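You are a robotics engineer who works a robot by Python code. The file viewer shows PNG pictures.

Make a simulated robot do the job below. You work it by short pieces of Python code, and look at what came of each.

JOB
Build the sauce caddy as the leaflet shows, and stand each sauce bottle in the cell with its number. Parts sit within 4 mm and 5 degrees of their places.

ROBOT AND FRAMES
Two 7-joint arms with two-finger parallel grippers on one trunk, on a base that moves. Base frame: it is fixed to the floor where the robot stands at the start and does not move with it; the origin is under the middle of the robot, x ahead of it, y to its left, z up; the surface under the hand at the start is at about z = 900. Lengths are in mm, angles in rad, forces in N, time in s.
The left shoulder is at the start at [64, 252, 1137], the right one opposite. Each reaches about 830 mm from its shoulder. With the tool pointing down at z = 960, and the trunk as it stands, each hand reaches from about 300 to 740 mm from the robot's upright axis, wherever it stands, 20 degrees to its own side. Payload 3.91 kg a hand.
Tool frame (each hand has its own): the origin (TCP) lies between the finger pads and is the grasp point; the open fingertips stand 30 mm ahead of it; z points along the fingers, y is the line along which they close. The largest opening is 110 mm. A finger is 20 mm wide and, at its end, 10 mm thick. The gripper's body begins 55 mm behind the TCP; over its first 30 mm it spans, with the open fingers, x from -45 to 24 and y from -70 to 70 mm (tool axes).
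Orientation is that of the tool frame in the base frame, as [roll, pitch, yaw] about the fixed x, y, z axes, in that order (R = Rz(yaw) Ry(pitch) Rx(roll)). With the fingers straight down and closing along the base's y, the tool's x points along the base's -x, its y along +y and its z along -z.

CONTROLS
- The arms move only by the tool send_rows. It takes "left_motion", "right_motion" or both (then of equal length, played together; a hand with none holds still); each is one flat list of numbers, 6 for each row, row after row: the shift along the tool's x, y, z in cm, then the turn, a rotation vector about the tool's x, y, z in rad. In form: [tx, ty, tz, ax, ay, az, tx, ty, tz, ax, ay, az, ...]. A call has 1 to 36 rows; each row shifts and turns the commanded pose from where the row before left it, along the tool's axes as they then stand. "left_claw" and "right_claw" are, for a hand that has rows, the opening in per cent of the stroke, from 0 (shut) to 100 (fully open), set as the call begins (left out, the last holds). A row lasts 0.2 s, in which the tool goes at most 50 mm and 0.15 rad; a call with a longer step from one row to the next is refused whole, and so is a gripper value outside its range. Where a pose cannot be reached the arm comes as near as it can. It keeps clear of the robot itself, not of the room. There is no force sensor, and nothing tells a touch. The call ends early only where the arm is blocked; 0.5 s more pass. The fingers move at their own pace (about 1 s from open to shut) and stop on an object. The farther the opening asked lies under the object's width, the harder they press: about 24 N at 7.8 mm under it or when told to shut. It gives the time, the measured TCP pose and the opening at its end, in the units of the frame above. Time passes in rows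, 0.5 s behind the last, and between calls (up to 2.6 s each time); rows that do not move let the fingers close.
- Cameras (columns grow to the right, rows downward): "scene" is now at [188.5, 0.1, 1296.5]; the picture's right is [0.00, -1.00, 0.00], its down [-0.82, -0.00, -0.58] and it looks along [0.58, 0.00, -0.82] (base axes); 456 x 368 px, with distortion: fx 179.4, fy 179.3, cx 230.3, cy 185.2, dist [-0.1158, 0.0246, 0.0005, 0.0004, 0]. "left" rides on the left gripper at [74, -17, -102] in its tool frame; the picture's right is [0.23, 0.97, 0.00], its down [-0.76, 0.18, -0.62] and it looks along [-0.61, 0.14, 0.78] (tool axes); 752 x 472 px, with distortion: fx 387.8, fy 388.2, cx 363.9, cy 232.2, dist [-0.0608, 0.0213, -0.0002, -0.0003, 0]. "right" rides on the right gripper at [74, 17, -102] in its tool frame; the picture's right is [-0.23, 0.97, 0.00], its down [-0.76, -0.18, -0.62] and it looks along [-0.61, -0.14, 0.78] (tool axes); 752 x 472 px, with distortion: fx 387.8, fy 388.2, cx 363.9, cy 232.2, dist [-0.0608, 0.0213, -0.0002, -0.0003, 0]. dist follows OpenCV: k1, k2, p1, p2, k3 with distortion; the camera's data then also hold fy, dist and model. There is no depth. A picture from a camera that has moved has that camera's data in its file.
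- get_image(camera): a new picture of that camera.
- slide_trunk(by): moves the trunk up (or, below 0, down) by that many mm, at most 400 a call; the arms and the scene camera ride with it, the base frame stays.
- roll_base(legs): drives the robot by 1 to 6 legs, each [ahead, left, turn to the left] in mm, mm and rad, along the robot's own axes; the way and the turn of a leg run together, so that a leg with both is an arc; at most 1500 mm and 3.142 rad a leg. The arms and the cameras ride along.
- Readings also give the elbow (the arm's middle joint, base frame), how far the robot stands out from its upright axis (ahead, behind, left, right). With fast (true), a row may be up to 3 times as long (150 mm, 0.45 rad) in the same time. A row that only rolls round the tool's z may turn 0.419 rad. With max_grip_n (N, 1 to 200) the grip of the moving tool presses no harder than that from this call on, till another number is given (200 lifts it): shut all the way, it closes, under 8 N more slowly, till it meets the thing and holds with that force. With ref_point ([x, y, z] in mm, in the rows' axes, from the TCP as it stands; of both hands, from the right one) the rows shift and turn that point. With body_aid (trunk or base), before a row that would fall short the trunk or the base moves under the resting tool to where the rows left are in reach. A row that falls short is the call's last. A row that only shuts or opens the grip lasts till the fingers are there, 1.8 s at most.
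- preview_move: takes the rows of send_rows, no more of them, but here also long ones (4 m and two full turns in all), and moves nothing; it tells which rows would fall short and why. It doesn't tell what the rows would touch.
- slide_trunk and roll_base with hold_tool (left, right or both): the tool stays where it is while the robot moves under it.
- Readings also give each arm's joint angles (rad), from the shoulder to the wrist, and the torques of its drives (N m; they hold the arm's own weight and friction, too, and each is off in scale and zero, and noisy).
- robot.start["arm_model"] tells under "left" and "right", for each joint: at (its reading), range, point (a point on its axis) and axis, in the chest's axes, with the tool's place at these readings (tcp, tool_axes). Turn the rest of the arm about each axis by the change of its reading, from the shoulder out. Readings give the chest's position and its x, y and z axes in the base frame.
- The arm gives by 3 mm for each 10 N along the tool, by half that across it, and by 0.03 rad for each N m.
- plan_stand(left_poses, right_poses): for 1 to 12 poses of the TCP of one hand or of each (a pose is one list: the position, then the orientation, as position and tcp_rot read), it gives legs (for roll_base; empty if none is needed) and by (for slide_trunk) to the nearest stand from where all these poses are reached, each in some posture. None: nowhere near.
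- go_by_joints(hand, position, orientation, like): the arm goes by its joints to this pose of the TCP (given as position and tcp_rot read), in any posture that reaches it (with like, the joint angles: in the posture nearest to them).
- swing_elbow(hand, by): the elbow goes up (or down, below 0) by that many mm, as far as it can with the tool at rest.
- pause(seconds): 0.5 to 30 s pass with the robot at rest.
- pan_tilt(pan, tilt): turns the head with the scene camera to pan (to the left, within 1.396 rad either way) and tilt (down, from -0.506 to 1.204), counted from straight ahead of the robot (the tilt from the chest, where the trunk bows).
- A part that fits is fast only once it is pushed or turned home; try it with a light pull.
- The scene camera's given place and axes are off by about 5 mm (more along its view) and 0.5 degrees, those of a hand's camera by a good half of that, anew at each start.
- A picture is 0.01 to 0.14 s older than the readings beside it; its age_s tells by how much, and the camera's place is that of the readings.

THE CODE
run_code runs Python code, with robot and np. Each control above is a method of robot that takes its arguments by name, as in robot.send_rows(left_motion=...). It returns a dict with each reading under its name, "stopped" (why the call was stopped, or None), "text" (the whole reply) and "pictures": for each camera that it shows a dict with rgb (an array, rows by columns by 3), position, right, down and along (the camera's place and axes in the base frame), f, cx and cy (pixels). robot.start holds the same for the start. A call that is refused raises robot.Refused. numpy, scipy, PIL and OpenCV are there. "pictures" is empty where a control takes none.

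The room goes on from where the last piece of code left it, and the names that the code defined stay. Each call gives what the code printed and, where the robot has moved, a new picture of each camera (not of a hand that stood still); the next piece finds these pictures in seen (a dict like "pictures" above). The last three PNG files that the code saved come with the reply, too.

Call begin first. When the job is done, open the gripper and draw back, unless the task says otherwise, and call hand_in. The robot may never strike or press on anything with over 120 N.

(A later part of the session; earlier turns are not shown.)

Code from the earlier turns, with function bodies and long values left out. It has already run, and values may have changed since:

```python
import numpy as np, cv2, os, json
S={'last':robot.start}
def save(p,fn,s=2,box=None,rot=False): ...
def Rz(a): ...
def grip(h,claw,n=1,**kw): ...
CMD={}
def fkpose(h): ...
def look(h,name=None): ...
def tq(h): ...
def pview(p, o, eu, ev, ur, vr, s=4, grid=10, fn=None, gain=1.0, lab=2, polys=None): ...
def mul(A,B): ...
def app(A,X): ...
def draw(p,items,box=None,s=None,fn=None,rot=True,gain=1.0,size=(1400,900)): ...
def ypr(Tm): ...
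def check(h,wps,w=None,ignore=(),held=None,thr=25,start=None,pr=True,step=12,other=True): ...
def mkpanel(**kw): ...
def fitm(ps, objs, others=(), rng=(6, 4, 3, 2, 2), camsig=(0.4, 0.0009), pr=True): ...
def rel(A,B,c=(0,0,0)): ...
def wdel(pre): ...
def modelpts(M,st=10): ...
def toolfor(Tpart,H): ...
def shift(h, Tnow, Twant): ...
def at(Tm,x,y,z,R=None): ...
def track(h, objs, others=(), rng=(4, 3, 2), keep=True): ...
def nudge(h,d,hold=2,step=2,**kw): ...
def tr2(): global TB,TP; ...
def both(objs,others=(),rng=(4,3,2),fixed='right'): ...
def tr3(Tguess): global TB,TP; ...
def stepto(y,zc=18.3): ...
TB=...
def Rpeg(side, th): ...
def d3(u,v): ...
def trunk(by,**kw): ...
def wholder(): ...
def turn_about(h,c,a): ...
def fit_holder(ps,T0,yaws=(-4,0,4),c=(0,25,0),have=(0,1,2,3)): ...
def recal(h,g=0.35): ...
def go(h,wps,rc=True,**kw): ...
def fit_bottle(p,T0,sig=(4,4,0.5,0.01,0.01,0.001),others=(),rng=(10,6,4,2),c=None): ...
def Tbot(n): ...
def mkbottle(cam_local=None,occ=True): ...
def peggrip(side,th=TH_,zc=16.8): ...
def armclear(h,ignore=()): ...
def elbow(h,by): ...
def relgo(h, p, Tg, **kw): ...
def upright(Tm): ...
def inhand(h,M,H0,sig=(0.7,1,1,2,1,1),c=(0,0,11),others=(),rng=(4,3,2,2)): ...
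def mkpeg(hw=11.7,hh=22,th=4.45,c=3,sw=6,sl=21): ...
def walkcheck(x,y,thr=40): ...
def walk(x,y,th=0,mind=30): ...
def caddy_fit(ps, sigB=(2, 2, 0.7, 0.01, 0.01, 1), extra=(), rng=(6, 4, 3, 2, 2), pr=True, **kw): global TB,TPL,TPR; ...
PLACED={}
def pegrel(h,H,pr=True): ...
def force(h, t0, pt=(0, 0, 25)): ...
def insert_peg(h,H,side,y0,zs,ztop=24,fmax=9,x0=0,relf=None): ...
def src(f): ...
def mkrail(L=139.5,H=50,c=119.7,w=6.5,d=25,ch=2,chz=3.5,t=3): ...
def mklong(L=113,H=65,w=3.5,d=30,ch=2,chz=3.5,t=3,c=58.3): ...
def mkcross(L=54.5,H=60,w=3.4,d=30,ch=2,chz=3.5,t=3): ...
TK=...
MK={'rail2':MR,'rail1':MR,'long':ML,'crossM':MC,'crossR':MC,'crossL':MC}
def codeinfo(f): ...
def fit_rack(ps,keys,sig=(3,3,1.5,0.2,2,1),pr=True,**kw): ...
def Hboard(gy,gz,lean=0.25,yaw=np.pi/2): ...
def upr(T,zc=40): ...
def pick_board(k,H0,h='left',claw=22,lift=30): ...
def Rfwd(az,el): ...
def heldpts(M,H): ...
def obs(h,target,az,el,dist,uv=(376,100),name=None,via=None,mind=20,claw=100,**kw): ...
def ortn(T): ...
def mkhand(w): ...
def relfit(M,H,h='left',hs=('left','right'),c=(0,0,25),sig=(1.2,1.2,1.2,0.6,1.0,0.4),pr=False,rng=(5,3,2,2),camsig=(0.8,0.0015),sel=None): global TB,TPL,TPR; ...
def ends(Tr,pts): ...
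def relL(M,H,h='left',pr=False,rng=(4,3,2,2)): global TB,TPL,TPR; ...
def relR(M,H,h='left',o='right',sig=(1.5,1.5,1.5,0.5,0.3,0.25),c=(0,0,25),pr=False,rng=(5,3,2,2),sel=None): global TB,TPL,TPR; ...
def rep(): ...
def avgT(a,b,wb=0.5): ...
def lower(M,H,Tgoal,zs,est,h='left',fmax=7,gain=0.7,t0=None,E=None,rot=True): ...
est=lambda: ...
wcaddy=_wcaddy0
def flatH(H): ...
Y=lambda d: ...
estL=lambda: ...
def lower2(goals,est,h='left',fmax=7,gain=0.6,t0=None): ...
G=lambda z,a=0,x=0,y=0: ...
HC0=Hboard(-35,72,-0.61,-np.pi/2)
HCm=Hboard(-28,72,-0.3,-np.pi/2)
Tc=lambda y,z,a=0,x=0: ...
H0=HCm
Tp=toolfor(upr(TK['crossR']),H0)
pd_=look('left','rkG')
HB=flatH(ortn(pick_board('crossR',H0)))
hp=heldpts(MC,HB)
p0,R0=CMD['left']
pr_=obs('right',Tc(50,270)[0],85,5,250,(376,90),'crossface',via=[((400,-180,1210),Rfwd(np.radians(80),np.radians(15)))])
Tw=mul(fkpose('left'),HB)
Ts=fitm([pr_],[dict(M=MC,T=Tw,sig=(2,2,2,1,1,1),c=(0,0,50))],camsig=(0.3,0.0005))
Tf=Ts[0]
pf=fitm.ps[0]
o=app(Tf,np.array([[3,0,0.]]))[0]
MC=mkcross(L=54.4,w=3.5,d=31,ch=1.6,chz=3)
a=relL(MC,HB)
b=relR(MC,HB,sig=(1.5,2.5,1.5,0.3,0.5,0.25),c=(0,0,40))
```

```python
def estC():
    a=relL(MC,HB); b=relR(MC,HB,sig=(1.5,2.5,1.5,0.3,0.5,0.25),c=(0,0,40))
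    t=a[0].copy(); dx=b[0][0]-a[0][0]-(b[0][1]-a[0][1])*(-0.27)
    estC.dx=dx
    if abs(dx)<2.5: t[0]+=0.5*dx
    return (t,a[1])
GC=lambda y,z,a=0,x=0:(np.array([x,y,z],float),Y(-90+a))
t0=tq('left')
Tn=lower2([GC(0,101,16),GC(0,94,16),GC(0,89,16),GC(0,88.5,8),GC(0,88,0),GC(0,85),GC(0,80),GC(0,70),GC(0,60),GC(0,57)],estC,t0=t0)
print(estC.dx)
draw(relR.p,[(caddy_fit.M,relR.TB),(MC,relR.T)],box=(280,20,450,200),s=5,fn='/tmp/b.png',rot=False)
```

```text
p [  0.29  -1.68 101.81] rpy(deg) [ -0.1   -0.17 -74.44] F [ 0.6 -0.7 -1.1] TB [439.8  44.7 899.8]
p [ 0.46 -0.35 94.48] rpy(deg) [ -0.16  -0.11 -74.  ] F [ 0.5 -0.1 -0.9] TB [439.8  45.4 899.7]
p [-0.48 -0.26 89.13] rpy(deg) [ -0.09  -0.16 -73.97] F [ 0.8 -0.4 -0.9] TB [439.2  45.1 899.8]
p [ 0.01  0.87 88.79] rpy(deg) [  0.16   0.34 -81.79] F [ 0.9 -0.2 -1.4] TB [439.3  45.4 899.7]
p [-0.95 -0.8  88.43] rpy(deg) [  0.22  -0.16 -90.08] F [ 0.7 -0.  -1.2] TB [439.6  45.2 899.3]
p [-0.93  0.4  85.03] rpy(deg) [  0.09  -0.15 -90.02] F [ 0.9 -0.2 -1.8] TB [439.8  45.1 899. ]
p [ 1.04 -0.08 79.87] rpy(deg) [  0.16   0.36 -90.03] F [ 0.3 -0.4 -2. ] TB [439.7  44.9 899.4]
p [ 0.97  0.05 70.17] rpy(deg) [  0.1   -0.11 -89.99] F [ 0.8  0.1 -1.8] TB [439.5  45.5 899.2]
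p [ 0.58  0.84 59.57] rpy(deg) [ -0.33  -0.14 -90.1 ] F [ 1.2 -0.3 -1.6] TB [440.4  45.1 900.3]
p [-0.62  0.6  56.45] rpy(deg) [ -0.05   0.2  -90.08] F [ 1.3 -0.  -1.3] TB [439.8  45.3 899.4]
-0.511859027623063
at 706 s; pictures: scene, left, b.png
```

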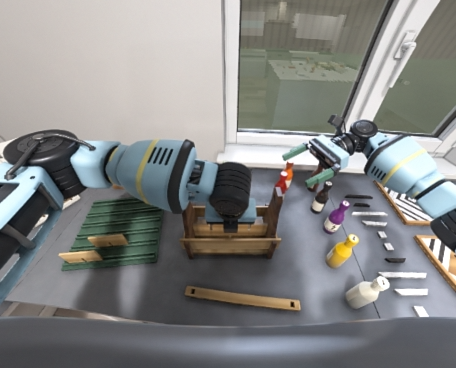

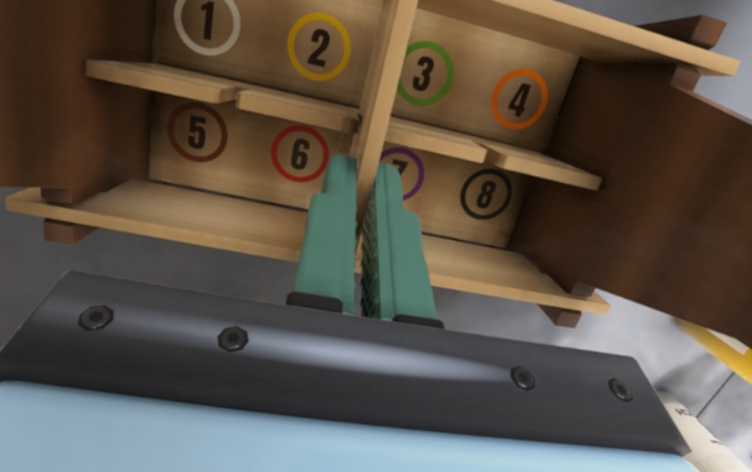

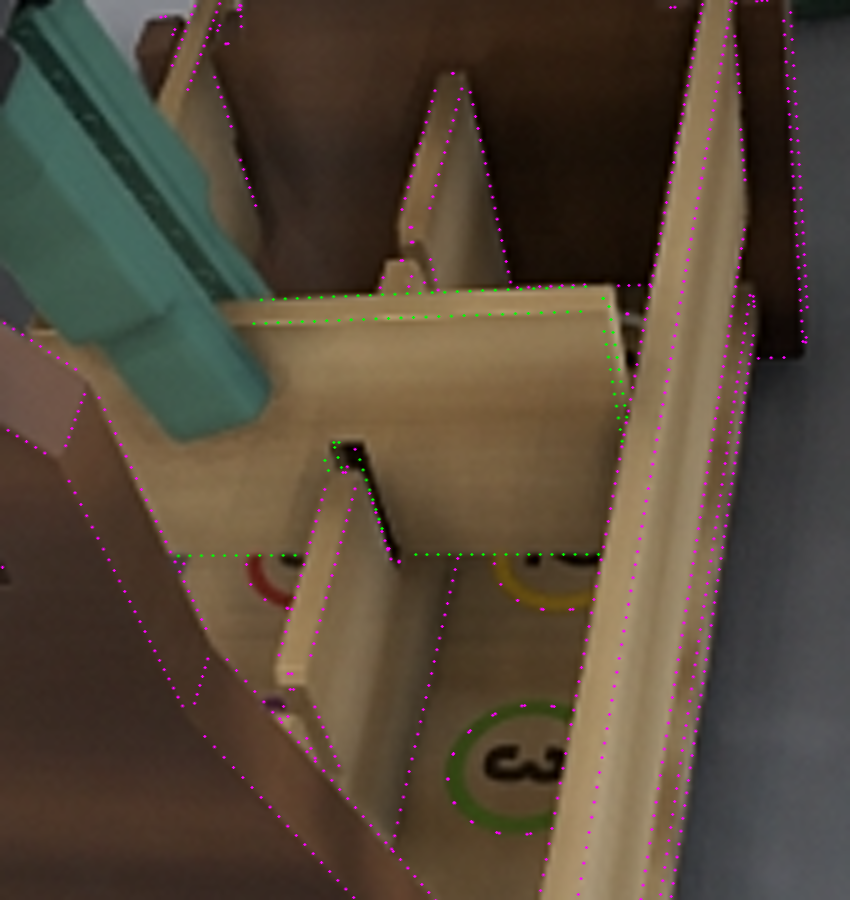

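```python
def estC2(dx=0.3):
    a=relL(MC,HB); return (a[0]+[dx,0,0],a[1])
t0=tq('left')
Tn=lower2([GC(0,55),GC(0,52),GC(0,48),GC(0,40),GC(0,32),GC(0,27),GC(0,25),GC(0,24),GC(0,23),GC(0,22.2)],estC2,t0=t0,gain=0.5,fmax=6)
armclear('left')
save(look('right'),'/tmp/b.png',s=5,box=(280,20,450,200))
```

```text
p [-0.04 -0.26 54.25] rpy(deg) [ -0.13   0.17 -90.07] F [-0.4  0.1 -0.4] TB [439.5  45.2 900.3]
p [-1.12 -0.34 52.03] rpy(deg) [ -0.14   0.21 -90.07] F [-0.3 -0.1 -0.1] TB [440.2  45.6 900. ]
p [-0.13 -0.73 48.09] rpy(deg) [  0.4   -0.4  -89.97] F [-0.4  0.1  0.2] TB [440.7  45.4 900.7]
p [-0.4  -0.51 40.47] rpy(deg) [ -0.09  -0.31 -90.02] F [-0.8  0.3  1. ] TB [439.6  44.9 900.7]
p [-0.45  0.18 31.83] rpy(deg) [ -0.11   0.19 -89.99] F [ 0.1  0.1 -1. ] TB [439.7  45.2 900.6]
p [ 0.27 -0.13 26.62] rpy(deg) [ -0.07   0.15 -90.01] F [0.1 0.1 0. ] TB [439.7  44.5 900.4]
p [-0.3  -0.18 24.64] rpy(deg) [ -0.11   0.17 -89.75] F [ 0.1 -0.2 -0.8] TB [440.5  44.8 899.9]
p [-0.21  0.99 23.56] rpy(deg) [  0.08  -0.14 -89.92] F [ 1.3 -0.8 -3.1] TB [440.2  45.  900.7]
p [-0.19  0.11 23.51] rpy(deg) [  0.12  -0.15 -89.92] F [ 0.9 -0.4 -2. ] TB [440.2  45.4 900.4]
p [-0.16  0.15 22.58] rpy(deg) [  0.13  -0.15 -89.9 ] F [ 0.3 -0.1 -1.1] TB [440.5  44.8 900.7]
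left arm clearance [(37, 'fore', 'PL_4'), (60, 'fore2', 'PL_4'), (81, 'fore', 'PL_3')]
at 713 s; pictures: scene, left, b.png
```

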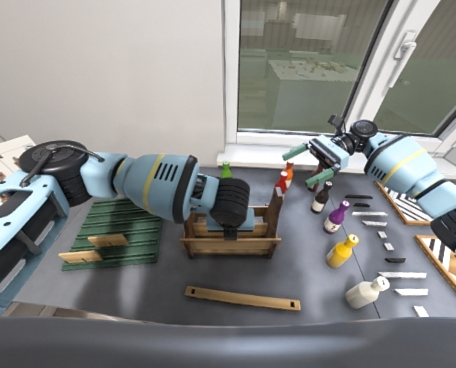

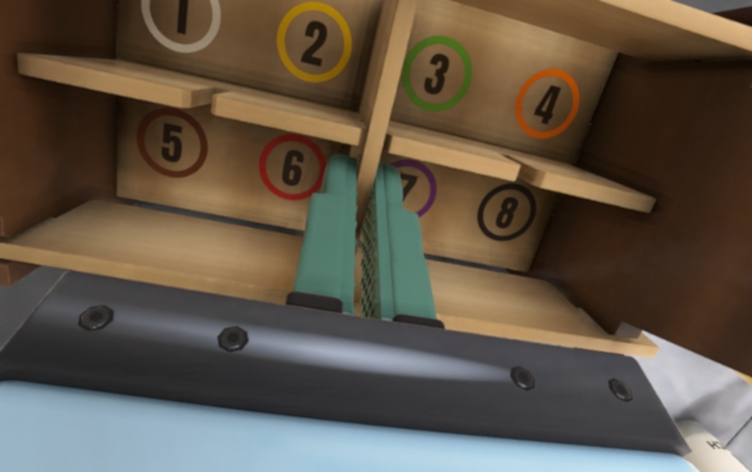

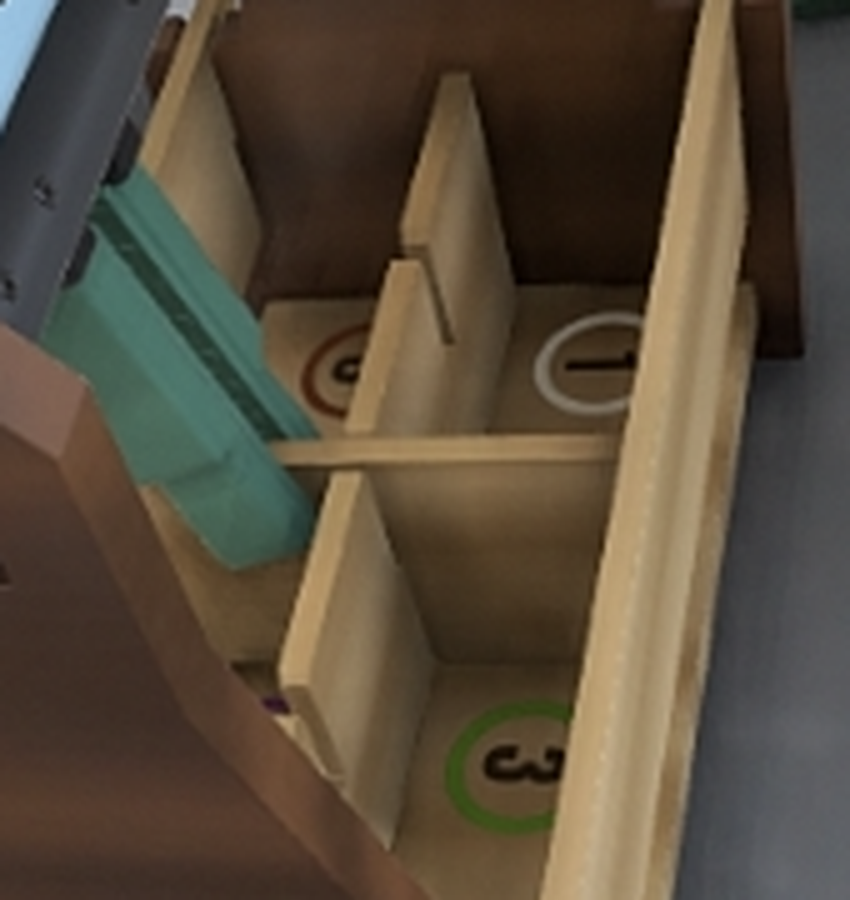

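```python
def press(h='left',n=5,dz=0.8,fz=4.5,est=None):
    t0=tq(h); tot=0
    for i in range(n):
        nudge(h,[0,0,-dz]); tot+=dz; F=force(h,t0)
        print(round(tot,1),'F',np.round(F,1), ypr(est()) if est else '')
        if np.linalg.norm(F)>fz: break
    return F
F=press(est=estC2)
```

```text
0.8 F [ 0.2 -0.2  2.1] p [-0.18  0.07 22.26] rpy(deg) [  0.15  -0.19 -89.91]
1.6 F [ 0.4 -0.1  2.8] p [-0.14  0.07 22.28] rpy(deg) [  0.19  -0.15 -89.91]
2.4 F [0.7 0.1 4.6] p [-0.16 -0.11 22.32] rpy(deg) [  0.21  -0.16 -89.91]
at 715 s; pictures: scene
```

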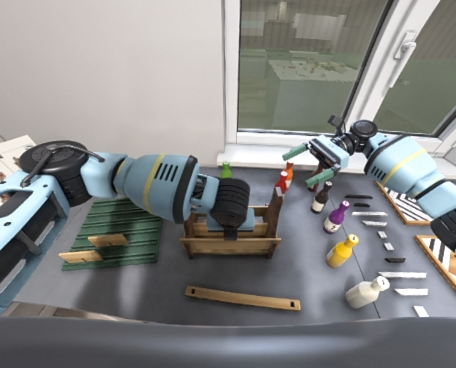

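```python
nudge('left',[0,0,2.0])
grip('left',20,2)
PLACED['cross0']=(MC,GC(0,24)); wcaddy()
p0,R0=CMD['left']
go('left',[(p0+[-8,0,35],R0),(p0+[-10,0,100],R0)],mind=3,step=15,quiet=True,ignore=['in_cross0'])
pl=look('left'); caddy_fit([pl,look('right')],camsig=(0.8,0.0015))
draw(fitm.ps[0],[(caddy_fit.M,TB)],box=(130,0,630,300),s=2.8,fn='/tmp/a.png',rot=False)
H0=HC0
Tp=toolfor(upr(TK['crossM']),H0)
p0,R0=CMD['left']
go('left',[(p0+[0,0,85],R0),(np.array([400,260,1175.]),Rz(0.7)@R0),(Tp[0]+[0,0,110],Tp[1]),(Tp[0]+[0,0,55],Tp[1])],mind=12)
pd_=look('left','rkH')
fit_rack([pd_],['crossM','crossL'],sig=(1.5,1.5,0.5,0.1,1,0.3))
draw(fitm.ps[0],[(MK[k],TK[k]) for k in ('crossM','crossL')],box=(150,0,550,330),s=3,fn='/tmp/b.png',rot=False)
```

```text
left w 21.9
  near left ('finger', 'in_long') (8.9, [410.0, 45.0, 1006.0])
  near left ('finger', 'in_railN') (16.3, [410.0, 45.0, 1006.0])
 obj 0 [(0, 842, 0.58), (1, 609, 0.27)] d [-0.88  0.51 -0.97  0.    0.    0.04] sd [0.57 0.57 0.45 0.01 0.01 0.11]
 cams [[-0.1, 0.4, 0.3], [0.2, -0.4, 1.0]]
  near left ('finger', 'PL_4') (23.4, [401.0, 188.0, 1177.0])
left at [ 405.2  392.1 1034. ] err [ 0.7  0.2 -0.3] aerr(deg) [-0.  -0.1 -0.1] w 21.9 elb [270.0, 530.7, 1304.8]
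 obj 0 [(0, 86, 0.36)] d [-0.01  0.21  0.01 -0.    0.14  0.01] sd [0.61 0.59 0.48 0.1  0.81 0.22]
 obj 1 [(0, 46, 0.12)] d [ 0.07  0.07  0.02 -0.    0.    0.01] sd [0.62 0.52 0.5  0.1  0.81 0.28]
 cams [[-0.0, -0.0, -0.0]]
crossM p [399.4  426.73 907.26] rpy(deg) [0.   0.07 8.3 ]
crossL p [342.39 489.74 907.24] rpy(deg) [0.   0.12 8.35]
at 724 s; pictures: scene, left, a.png, b.png
```

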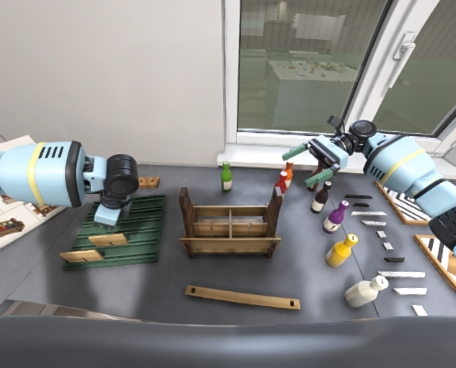

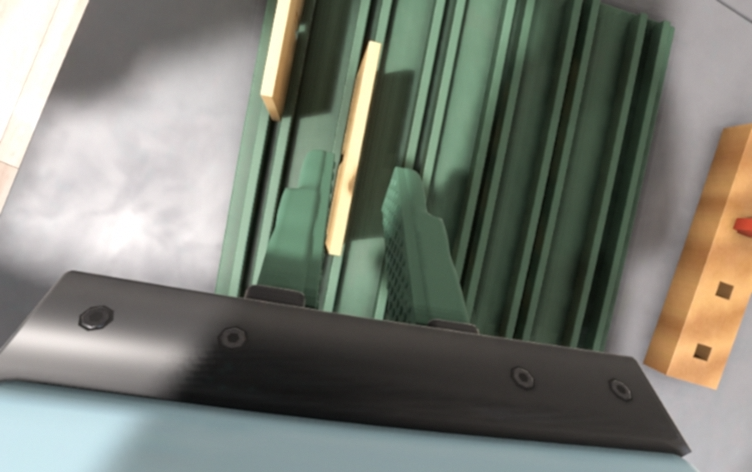

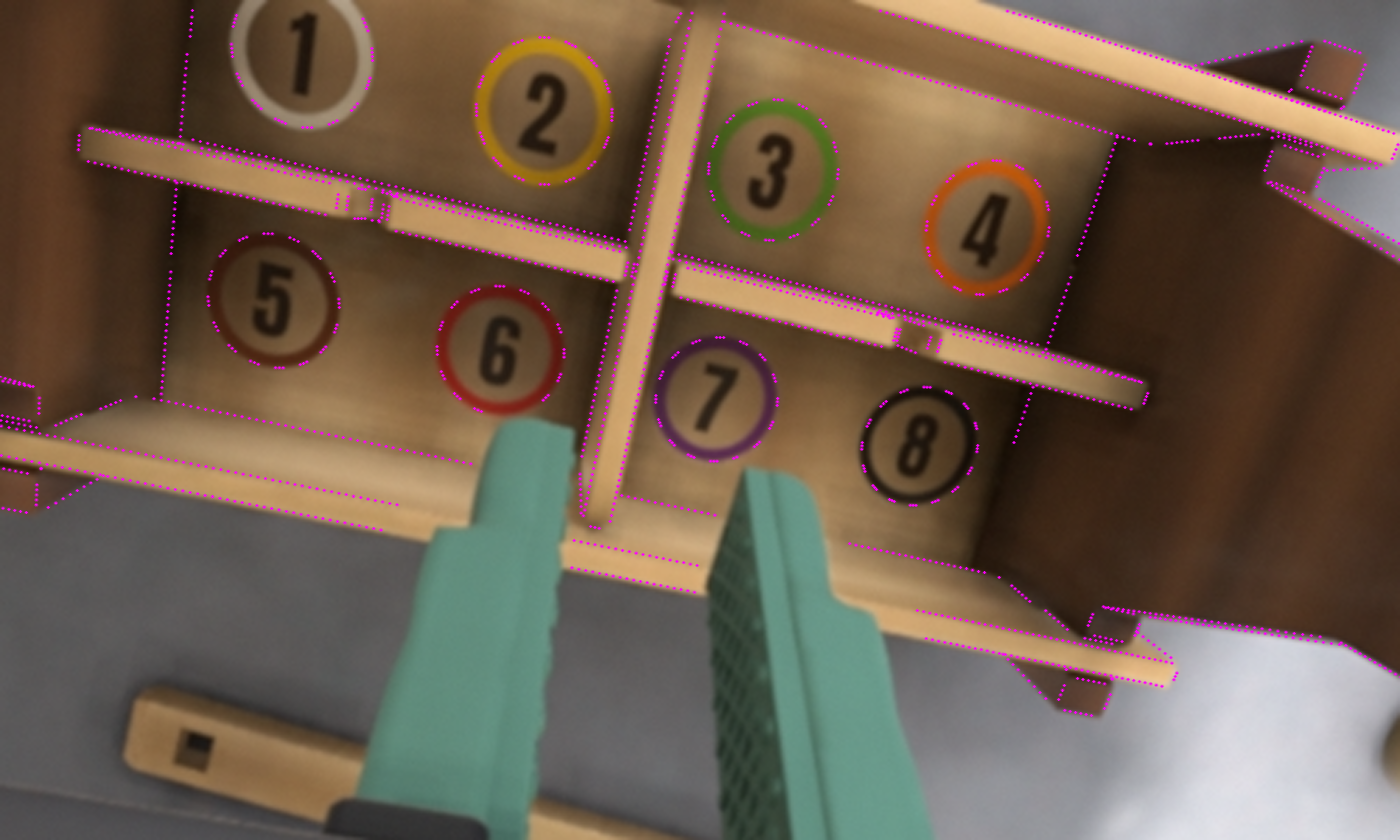

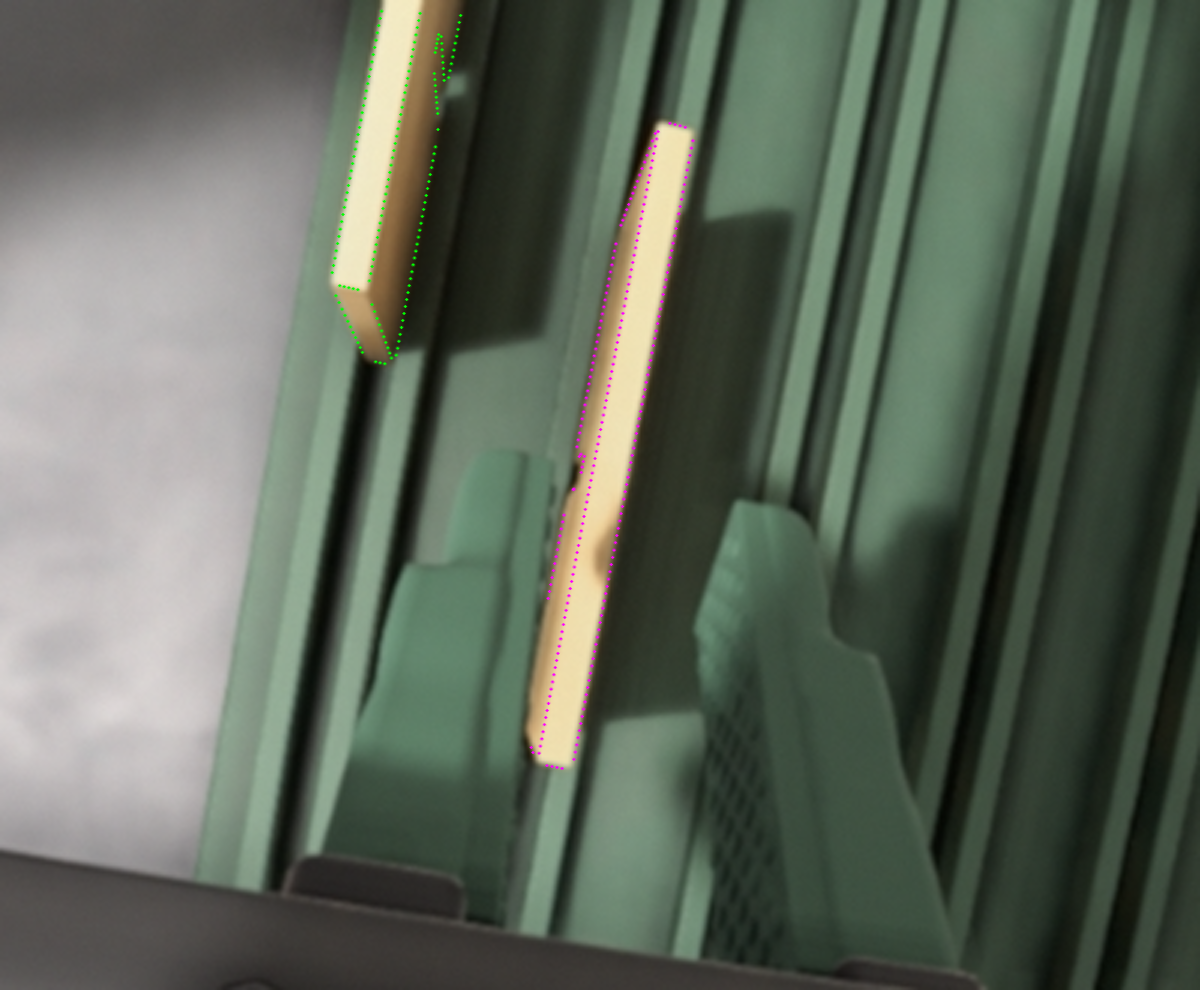

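```python
HB=flatH(ortn(pick_board('crossM',H0))); print(ypr(HB),ypr(H0))
hp=heldpts(MC,HB)
p0,R0=CMD['left']
go('left',[(p0+[0,0,70],R0),toolfor(Tc(320,170,55,-20),HB),toolfor(Tc(245,242,15,0),HB),toolfor(Tc(0,242,0,0),HB),toolfor(Tc(-20,170,0,-10),HB),toolfor(Tc(-58.3,112,-8),HB)],held=hp,mind=10)
H2=inhand('left',MC,HB,sig=(0.2,1.5,0.5,0.3,0.15,0.15),c=(0,0,60))[0]
a=relL(MC,HB); b=relR(MC,HB,sig=(1.5,2.5,1.5,0.3,0.5,0.25),c=(0,0,40)); print('L',ypr(a),relL.n,relL.res); print('R',ypr(b))
draw(relL.p,[(caddy_fit.M,TB),(MC,relL.T)],box=(100,0,600,300),s=2.8,fn='/tmp/a.png',rot=False)
draw(relR.p,[(caddy_fit.M,relR.TB),(MC,relR.T)],box=(230,0,500,280),s=3.5,fn='/tmp/b.png',rot=False)
armclear('left')
```

```text
left at [405.7 391.9 979.7] err [ 1.2 -0.2  0.4] aerr(deg) [ 0.1 -0.  -0.1] w 24.1 elb [281.0, 517.5, 1273.7]
pos err [ 1.09 -0.48 -1.18]
left w 4.6
F after grip [ 0.1 -0.3 -0.1]
3 F [ 0.5  0.5 -0.9]
5 F [ 0.1  0.  -0.6]
22 F [ 0.4  0.5 -1. ]
p [-11.56   0.    78.48] rpy(deg) [145.09   0.    90.  ] p [-12.56  -0.    79.07] rpy(deg) [145.05   0.    90.  ]
  near left ('held', 'in_railF') (17.5, [405.0, -8.0, 1083.0])
  near left ('held', 'in_railN') (17.5, [405.0, -8.0, 1083.0])
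  near left ('held', 'PL_4') (20.0, [406.0, 152.0, 1213.0])
left at [ 402.9   -6.4 1085.2] err [-1.8  1.5  2.2] aerr(deg) [-0.   0.2 -0.1] w 4.6 elb [346.9, 291.4, 1355.4]
inhand n 96 0.29 vs guess pt [ 0.07 -0.15 59.99] rot(deg) [-0.01  0.03  0.01]
L p [ -2.2  -57.74 113.47] rpy(deg) [ -0.14  -0.1  -98.2 ] 941 0.49901873654660955
R p [ -1.88 -57.74 112.65] rpy(deg) [ -0.11   0.   -98.02]
left arm clearance [(136, 'fore', 'PL_4'), (150, 'fore2', 'PL_4'), (178, 'fore', 'PR_4')]
at 737 s; pictures: scene, left, a.png, b.png
```

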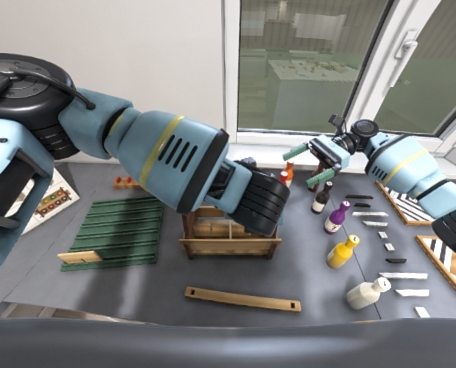

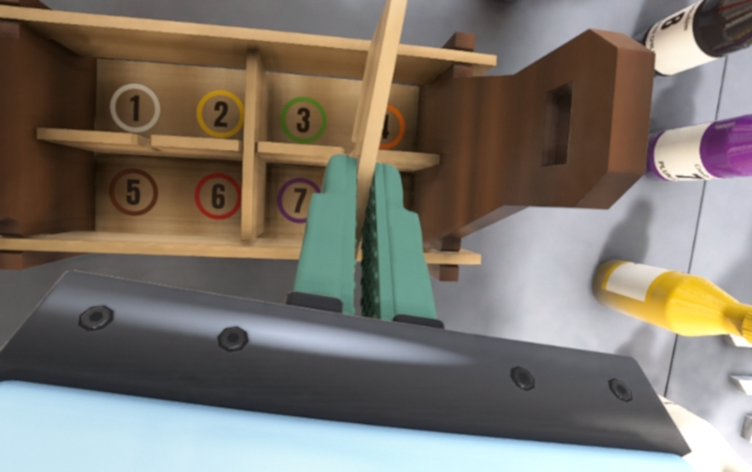

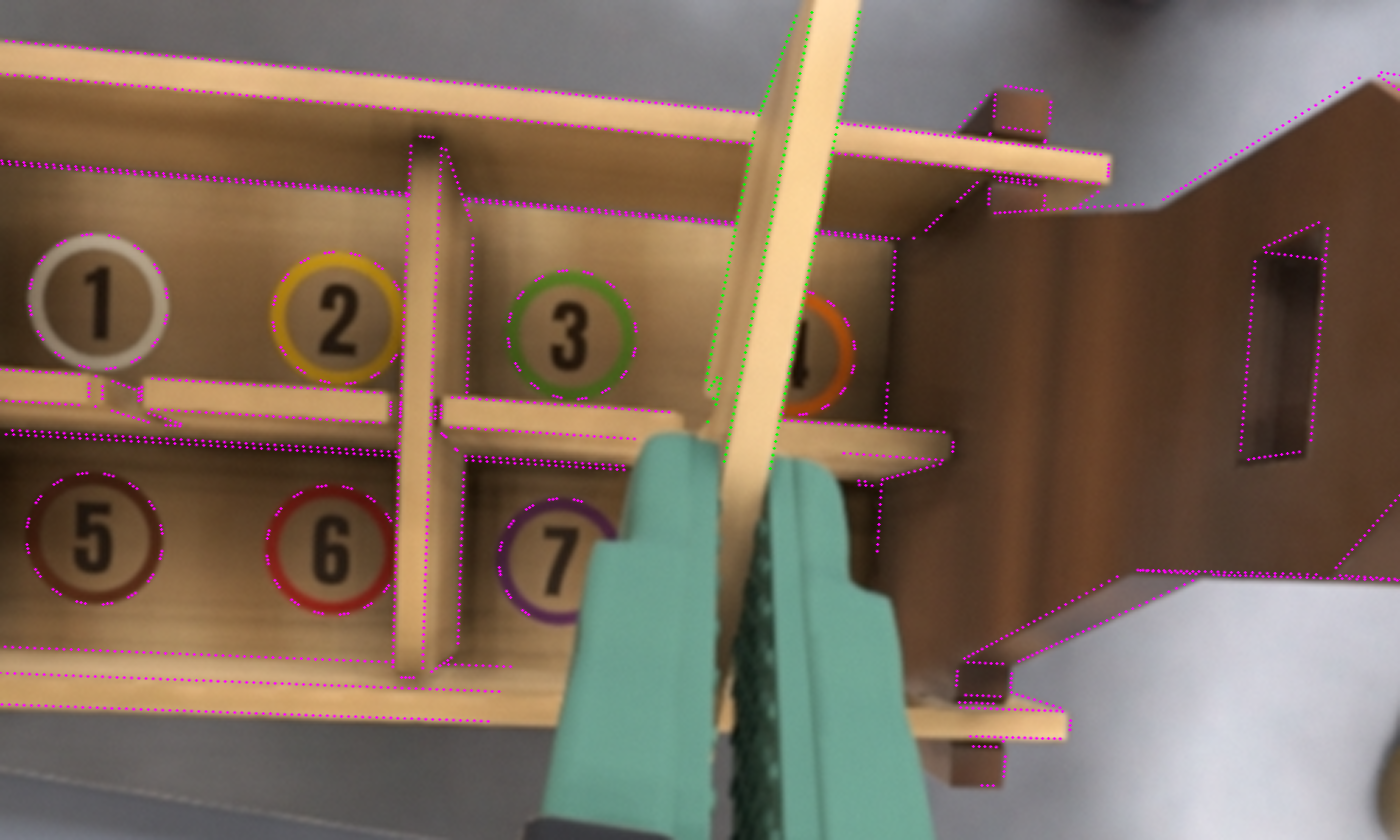

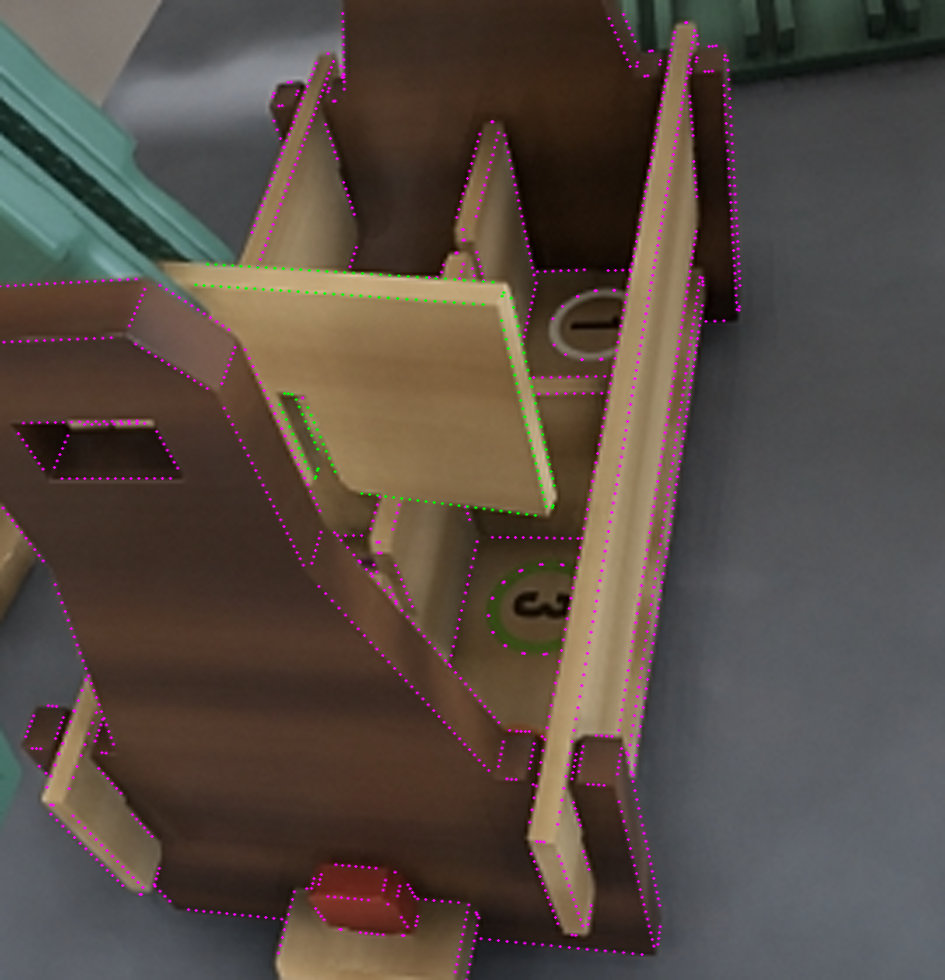

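```python
yy=-58.3
check('left',[toolfor(Tc(yy,89,-16),HB),toolfor(Tc(yy,88,0),HB),toolfor(Tc(yy,23,0),HB)],thr=20)
t0=tq('left')
Tn=lower2([GC(yy,101,-16),GC(yy,94,-16),GC(yy,89,-16),GC(yy,88.5,-8),GC(yy,88,0),GC(yy,85),GC(yy,80),GC(yy,70),GC(yy,60),GC(yy,57)],lambda:estC2(0.15),t0=t0)
draw(relL.p,[(caddy_fit.M,TB),(MC,relL.T)],box=(200,0,600,260),s=3.5,fn='/tmp/a.png',rot=False)
save(look('right'),'/tmp/b.png',s=5,box=(280,40,450,220))
```

```text
near left ('finger', 'in_railN') (6.0, [405.0, -13.0, 993.0])
  near left ('finger', 'in_long') (6.7, [405.0, -13.0, 993.0])
  near left ('body', 'PR_2') (9.1, [405.0, -13.0, 993.0])
  near left ('body', 'PR_3') (13.8, [405.0, -13.0, 1004.0])
  near left ('body', 'PR_4') (19.7, [405.0, -13.0, 1058.0])
p [  0.71 -58.59 100.53] rpy(deg) [   0.06    0.1  -105.93] F [ 2.  -0.4 -1.8] TB [440.8  44.6 899.7]
p [  0.72 -57.75  93.56] rpy(deg) [   0.01    0.05 -105.79] F [ 0.7  0.1 -0.4] TB [440.4  45.1 899.5]
p [  0.67 -58.73  88.89] rpy(deg) [   0.1     0.09 -105.87] F [ 0.9  0.  -0.7] TB [440.   44.7 899.5]
p [ -1.1  -58.17  88.68] rpy(deg) [ -0.03  -0.04 -98.08] F [ 0.7 -0.1 -0.5] TB [440.2  45.3 899. ]
p [ -0.13 -58.33  88.01] rpy(deg) [  0.31  -0.07 -90.12] F [ 1.2 -1.  -1.2] TB [439.9  44.5 899.8]
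p [ -0.28 -58.33  85.6 ] rpy(deg) [ -0.18  -0.   -90.03] F [ 1.5 -0.6 -1.2] TB [441.   45.  899.5]
p [  0.83 -58.16  79.71] rpy(deg) [ -0.18   0.05 -90.02] F [ 0.9 -0.7 -1.2] TB [439.7  45.2 899. ]
p [ -0.48 -57.99  69.14] rpy(deg) [  0.28   0.02 -89.98] F [ 1.5 -0.9 -2.4] TB [440.9  45.4 899.8]
p [ -0.31 -58.38  59.33] rpy(deg) [ -0.25   0.06 -89.98] F [ 2.3 -1.4 -2.9] TB [440.5  44.2 899.3]
p [ -0.35 -58.25  56.58] rpy(deg) [ -0.21  -0.   -90.07] F [ 1.8 -0.8 -2.4] TB [439.9  43.8 900.3]
at 746 s; pictures: scene, left, a.png, b.png
```

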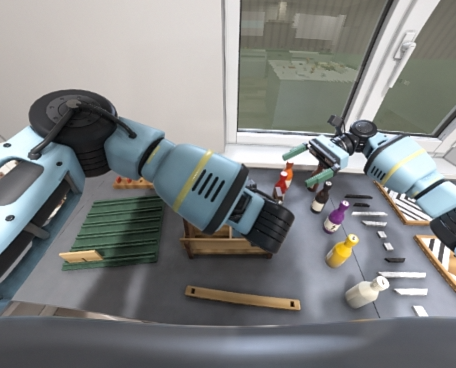

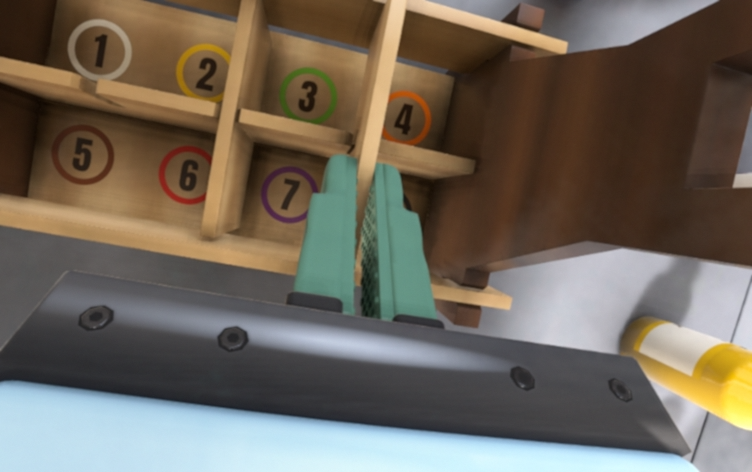

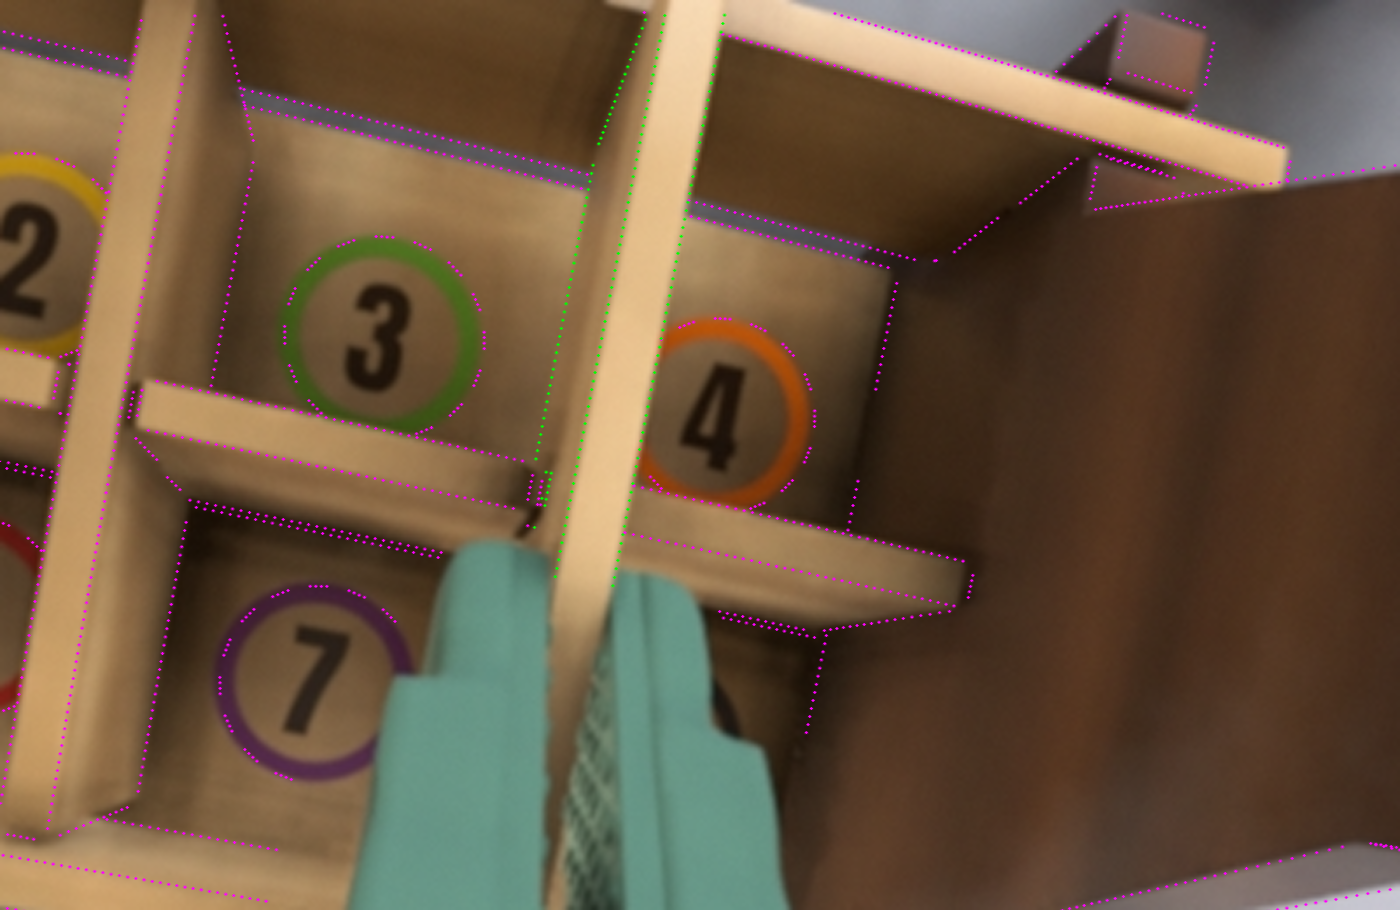

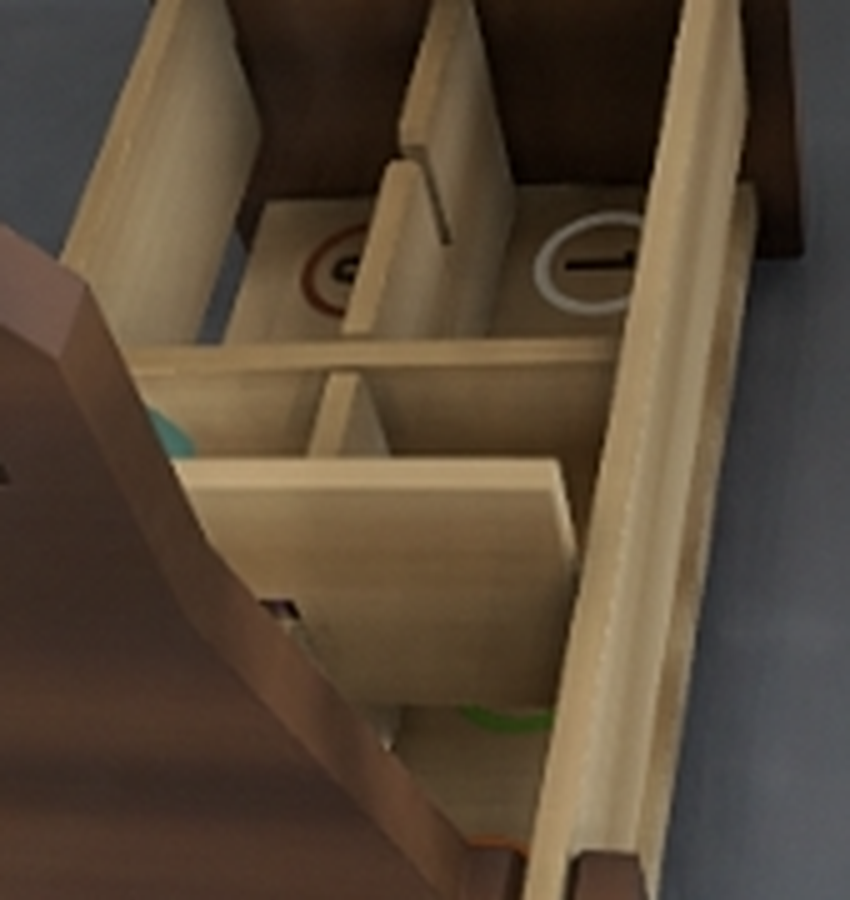

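```python
yy=-58.0
t0=tq('left')
Tn=lower2([GC(yy,55),GC(yy,52),GC(yy,48),GC(yy,40),GC(yy,32),GC(yy,27),GC(yy,25),GC(yy,24)],lambda:estC2(0.15),t0=t0,gain=0.4,fmax=6)
F=press(est=estC2,n=5)
save(look('right'),'/tmp/b.png',s=5,box=(280,40,450,220))
```

```text
p [  0.09 -58.35  55.41] rpy(deg) [  0.29   0.   -89.94] F [-1.   0.7  1.8] TB [440.4  45.1 900.8]
p [  1.09 -58.2   51.64] rpy(deg) [  0.27   0.05 -90.16] F [-0.   0.1  0. ] TB [440.   44.4 901. ]
p [  1.25 -58.2   48.58] rpy(deg) [  0.31   0.01 -90.16] F [-0.9  0.5  1.5] TB [440.1  44.2 900.6]
p [ -0.1  -58.06  39.1 ] rpy(deg) [ -0.27  -0.06 -90.01] F [0.3 0.2 0.4] TB [440.4  44.6 900.2]
p [ -0.07 -57.82  31.29] rpy(deg) [ -0.23  -0.03 -89.95] F [ 0.6 -0.1 -0.4] TB [440.4  44.5 900.5]
p [  0.22 -57.02  27.12] rpy(deg) [  0.31   0.01 -89.97] F [ 0.3 -0.   0.3] TB [440.6  44.4 900.7]
p [  0.14 -57.83  24.7 ] rpy(deg) [  0.24   0.02 -90.07] F [ 0.5 -0.1 -0.2] TB [440.3  44.4 899.8]
p [ -0.54 -58.22  25.83] rpy(deg) [ -0.14  -0.04 -89.96] F [0.8 0.1 0.4] TB [440.2  44.7 900.1]
0.8 F [ 0.2 -0.3  0.4] p [ -0.33 -58.11  24.78] rpy(deg) [ -0.06  -0.02 -90.02]
1.6 F [ 0.3 -0.3  0.6] p [ -0.32 -58.2   25.04] rpy(deg) [ -0.03  -0.01 -89.95]
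2.4 F [ 0.2 -0.2  2. ] p [ -0.3  -58.24  24.92] rpy(deg) [  0.15  -0.01 -89.92]
3.2 F [ 0.7 -0.2  5.1] p [ -0.32 -58.27  24.85] rpy(deg) [  0.19  -0.03 -89.93]
at 755 s; pictures: scene, left, b.png
```

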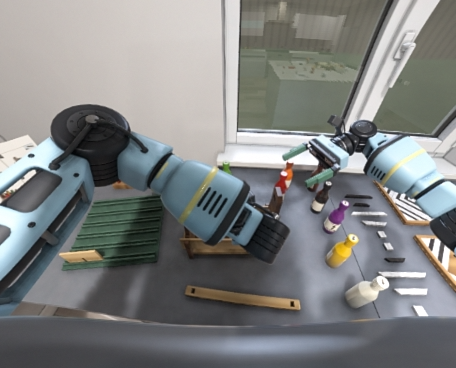

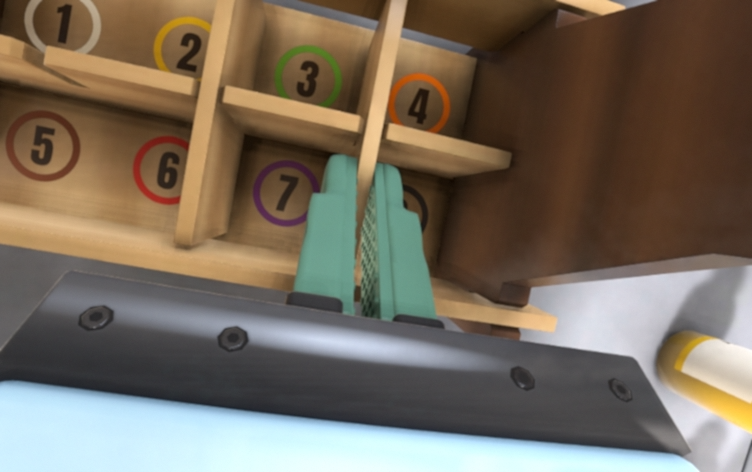

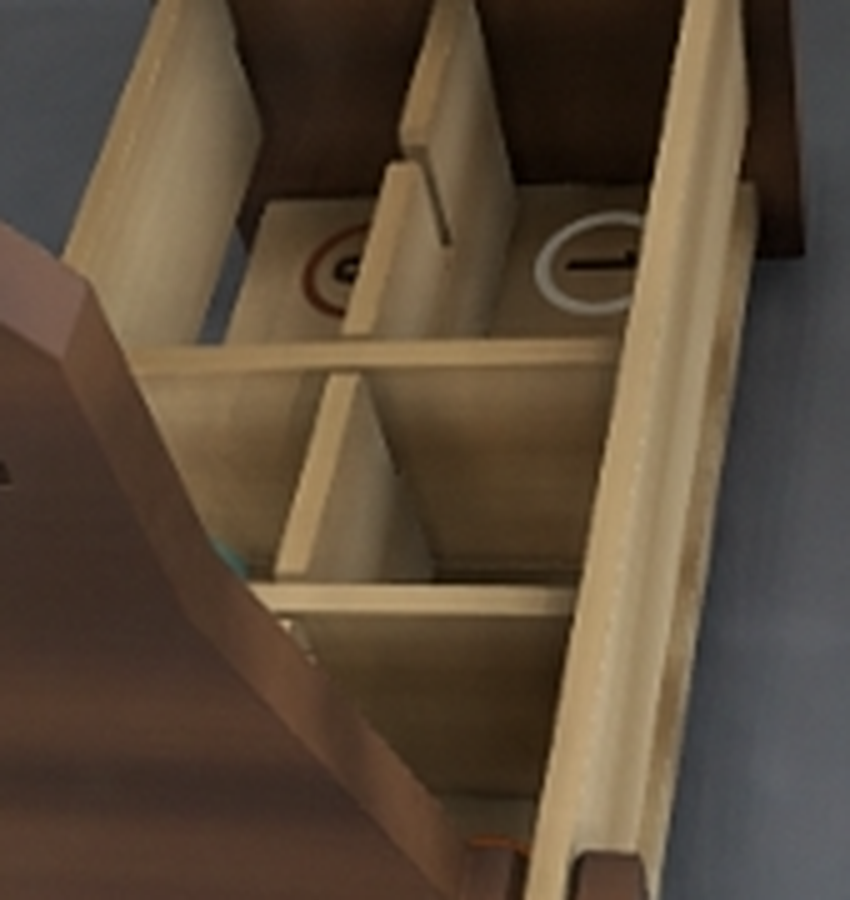

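```python
nudge('left',[0,0,2.5])
grip('left',18,2)
PLACED['crossR']=(MC,GC(-58.3,24)); wcaddy()
p0,R0=CMD['left']
go('left',[(p0+[-12,0,30],R0),(p0+[-20,15,100],R0)],mind=3,step=15,quiet=True,ignore=['in_crossR'])
pl=look('left'); caddy_fit([pl,look('right')],camsig=(0.8,0.0015))
draw(fitm.ps[0],[(caddy_fit.M,TB)],box=(100,0,600,300),s=2.8,fn='/tmp/a.png',rot=False)
H0=HC0
Tp=toolfor(upr(TK['crossL']),H0)
p0,R0=CMD['left']
go('left',[(p0+[0,30,85],R0),(np.array([385,260,1175.]),Rz(0.5)@R0),(Tp[0]+[0,0,110],Tp[1]),(Tp[0]+[0,0,55],Tp[1])],mind=12)
pd_=look('left','rkI')
fit_rack([pd_],['crossL'],sig=(1.5,1.5,0.5,0.1,1,0.3))
draw(fitm.ps[0],[(MK[k],TK[k]) for k in ('crossL',)],box=(150,0,550,330),s=3,fn='/tmp/b.png',rot=False)
```

```text
left w 19.8
  near left ('finger', 'in_railN') (10.0, [401.0, -13.0, 1006.0])
  near left ('finger', 'in_long') (10.9, [401.0, -13.0, 1006.0])
  near left ('body', 'PR_3') (17.3, [401.0, -13.0, 1006.0])
  near left ('body', 'PR_2') (21.1, [401.0, -13.0, 1006.0])
  near left ('body', 'PR_4') (23.6, [401.0, -13.0, 1006.0])
 obj 0 [(0, 945, 0.43), (1, 610, 0.23)] d [-0.08  0.1  -0.56  0.   -0.    0.14] sd [0.58 0.57 0.45 0.01 0.01 0.11]
 cams [[-0.2, 0.4, -0.0], [0.2, -0.4, 0.7]]
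left at [ 349.2  454.7 1034. ] err [ 1.6 -0.4 -0.2] aerr(deg) [ 0.1 -0.1  0.2] w 19.8 elb [200.2, 585.3, 1297.8]
 obj 0 [(0, 82, 0.27)] d [ 0.4  -0.74  0.02  0.    0.31  0.01] sd [0.61 0.56 0.49 0.1  0.8  0.23]
 cams [[-0.0, 0.0, -0.0]]
crossL p [342.89 489.07 907.27] rpy(deg) [0.   0.29 8.36]
at 765 s; pictures: scene, left, a.png, b.png
```

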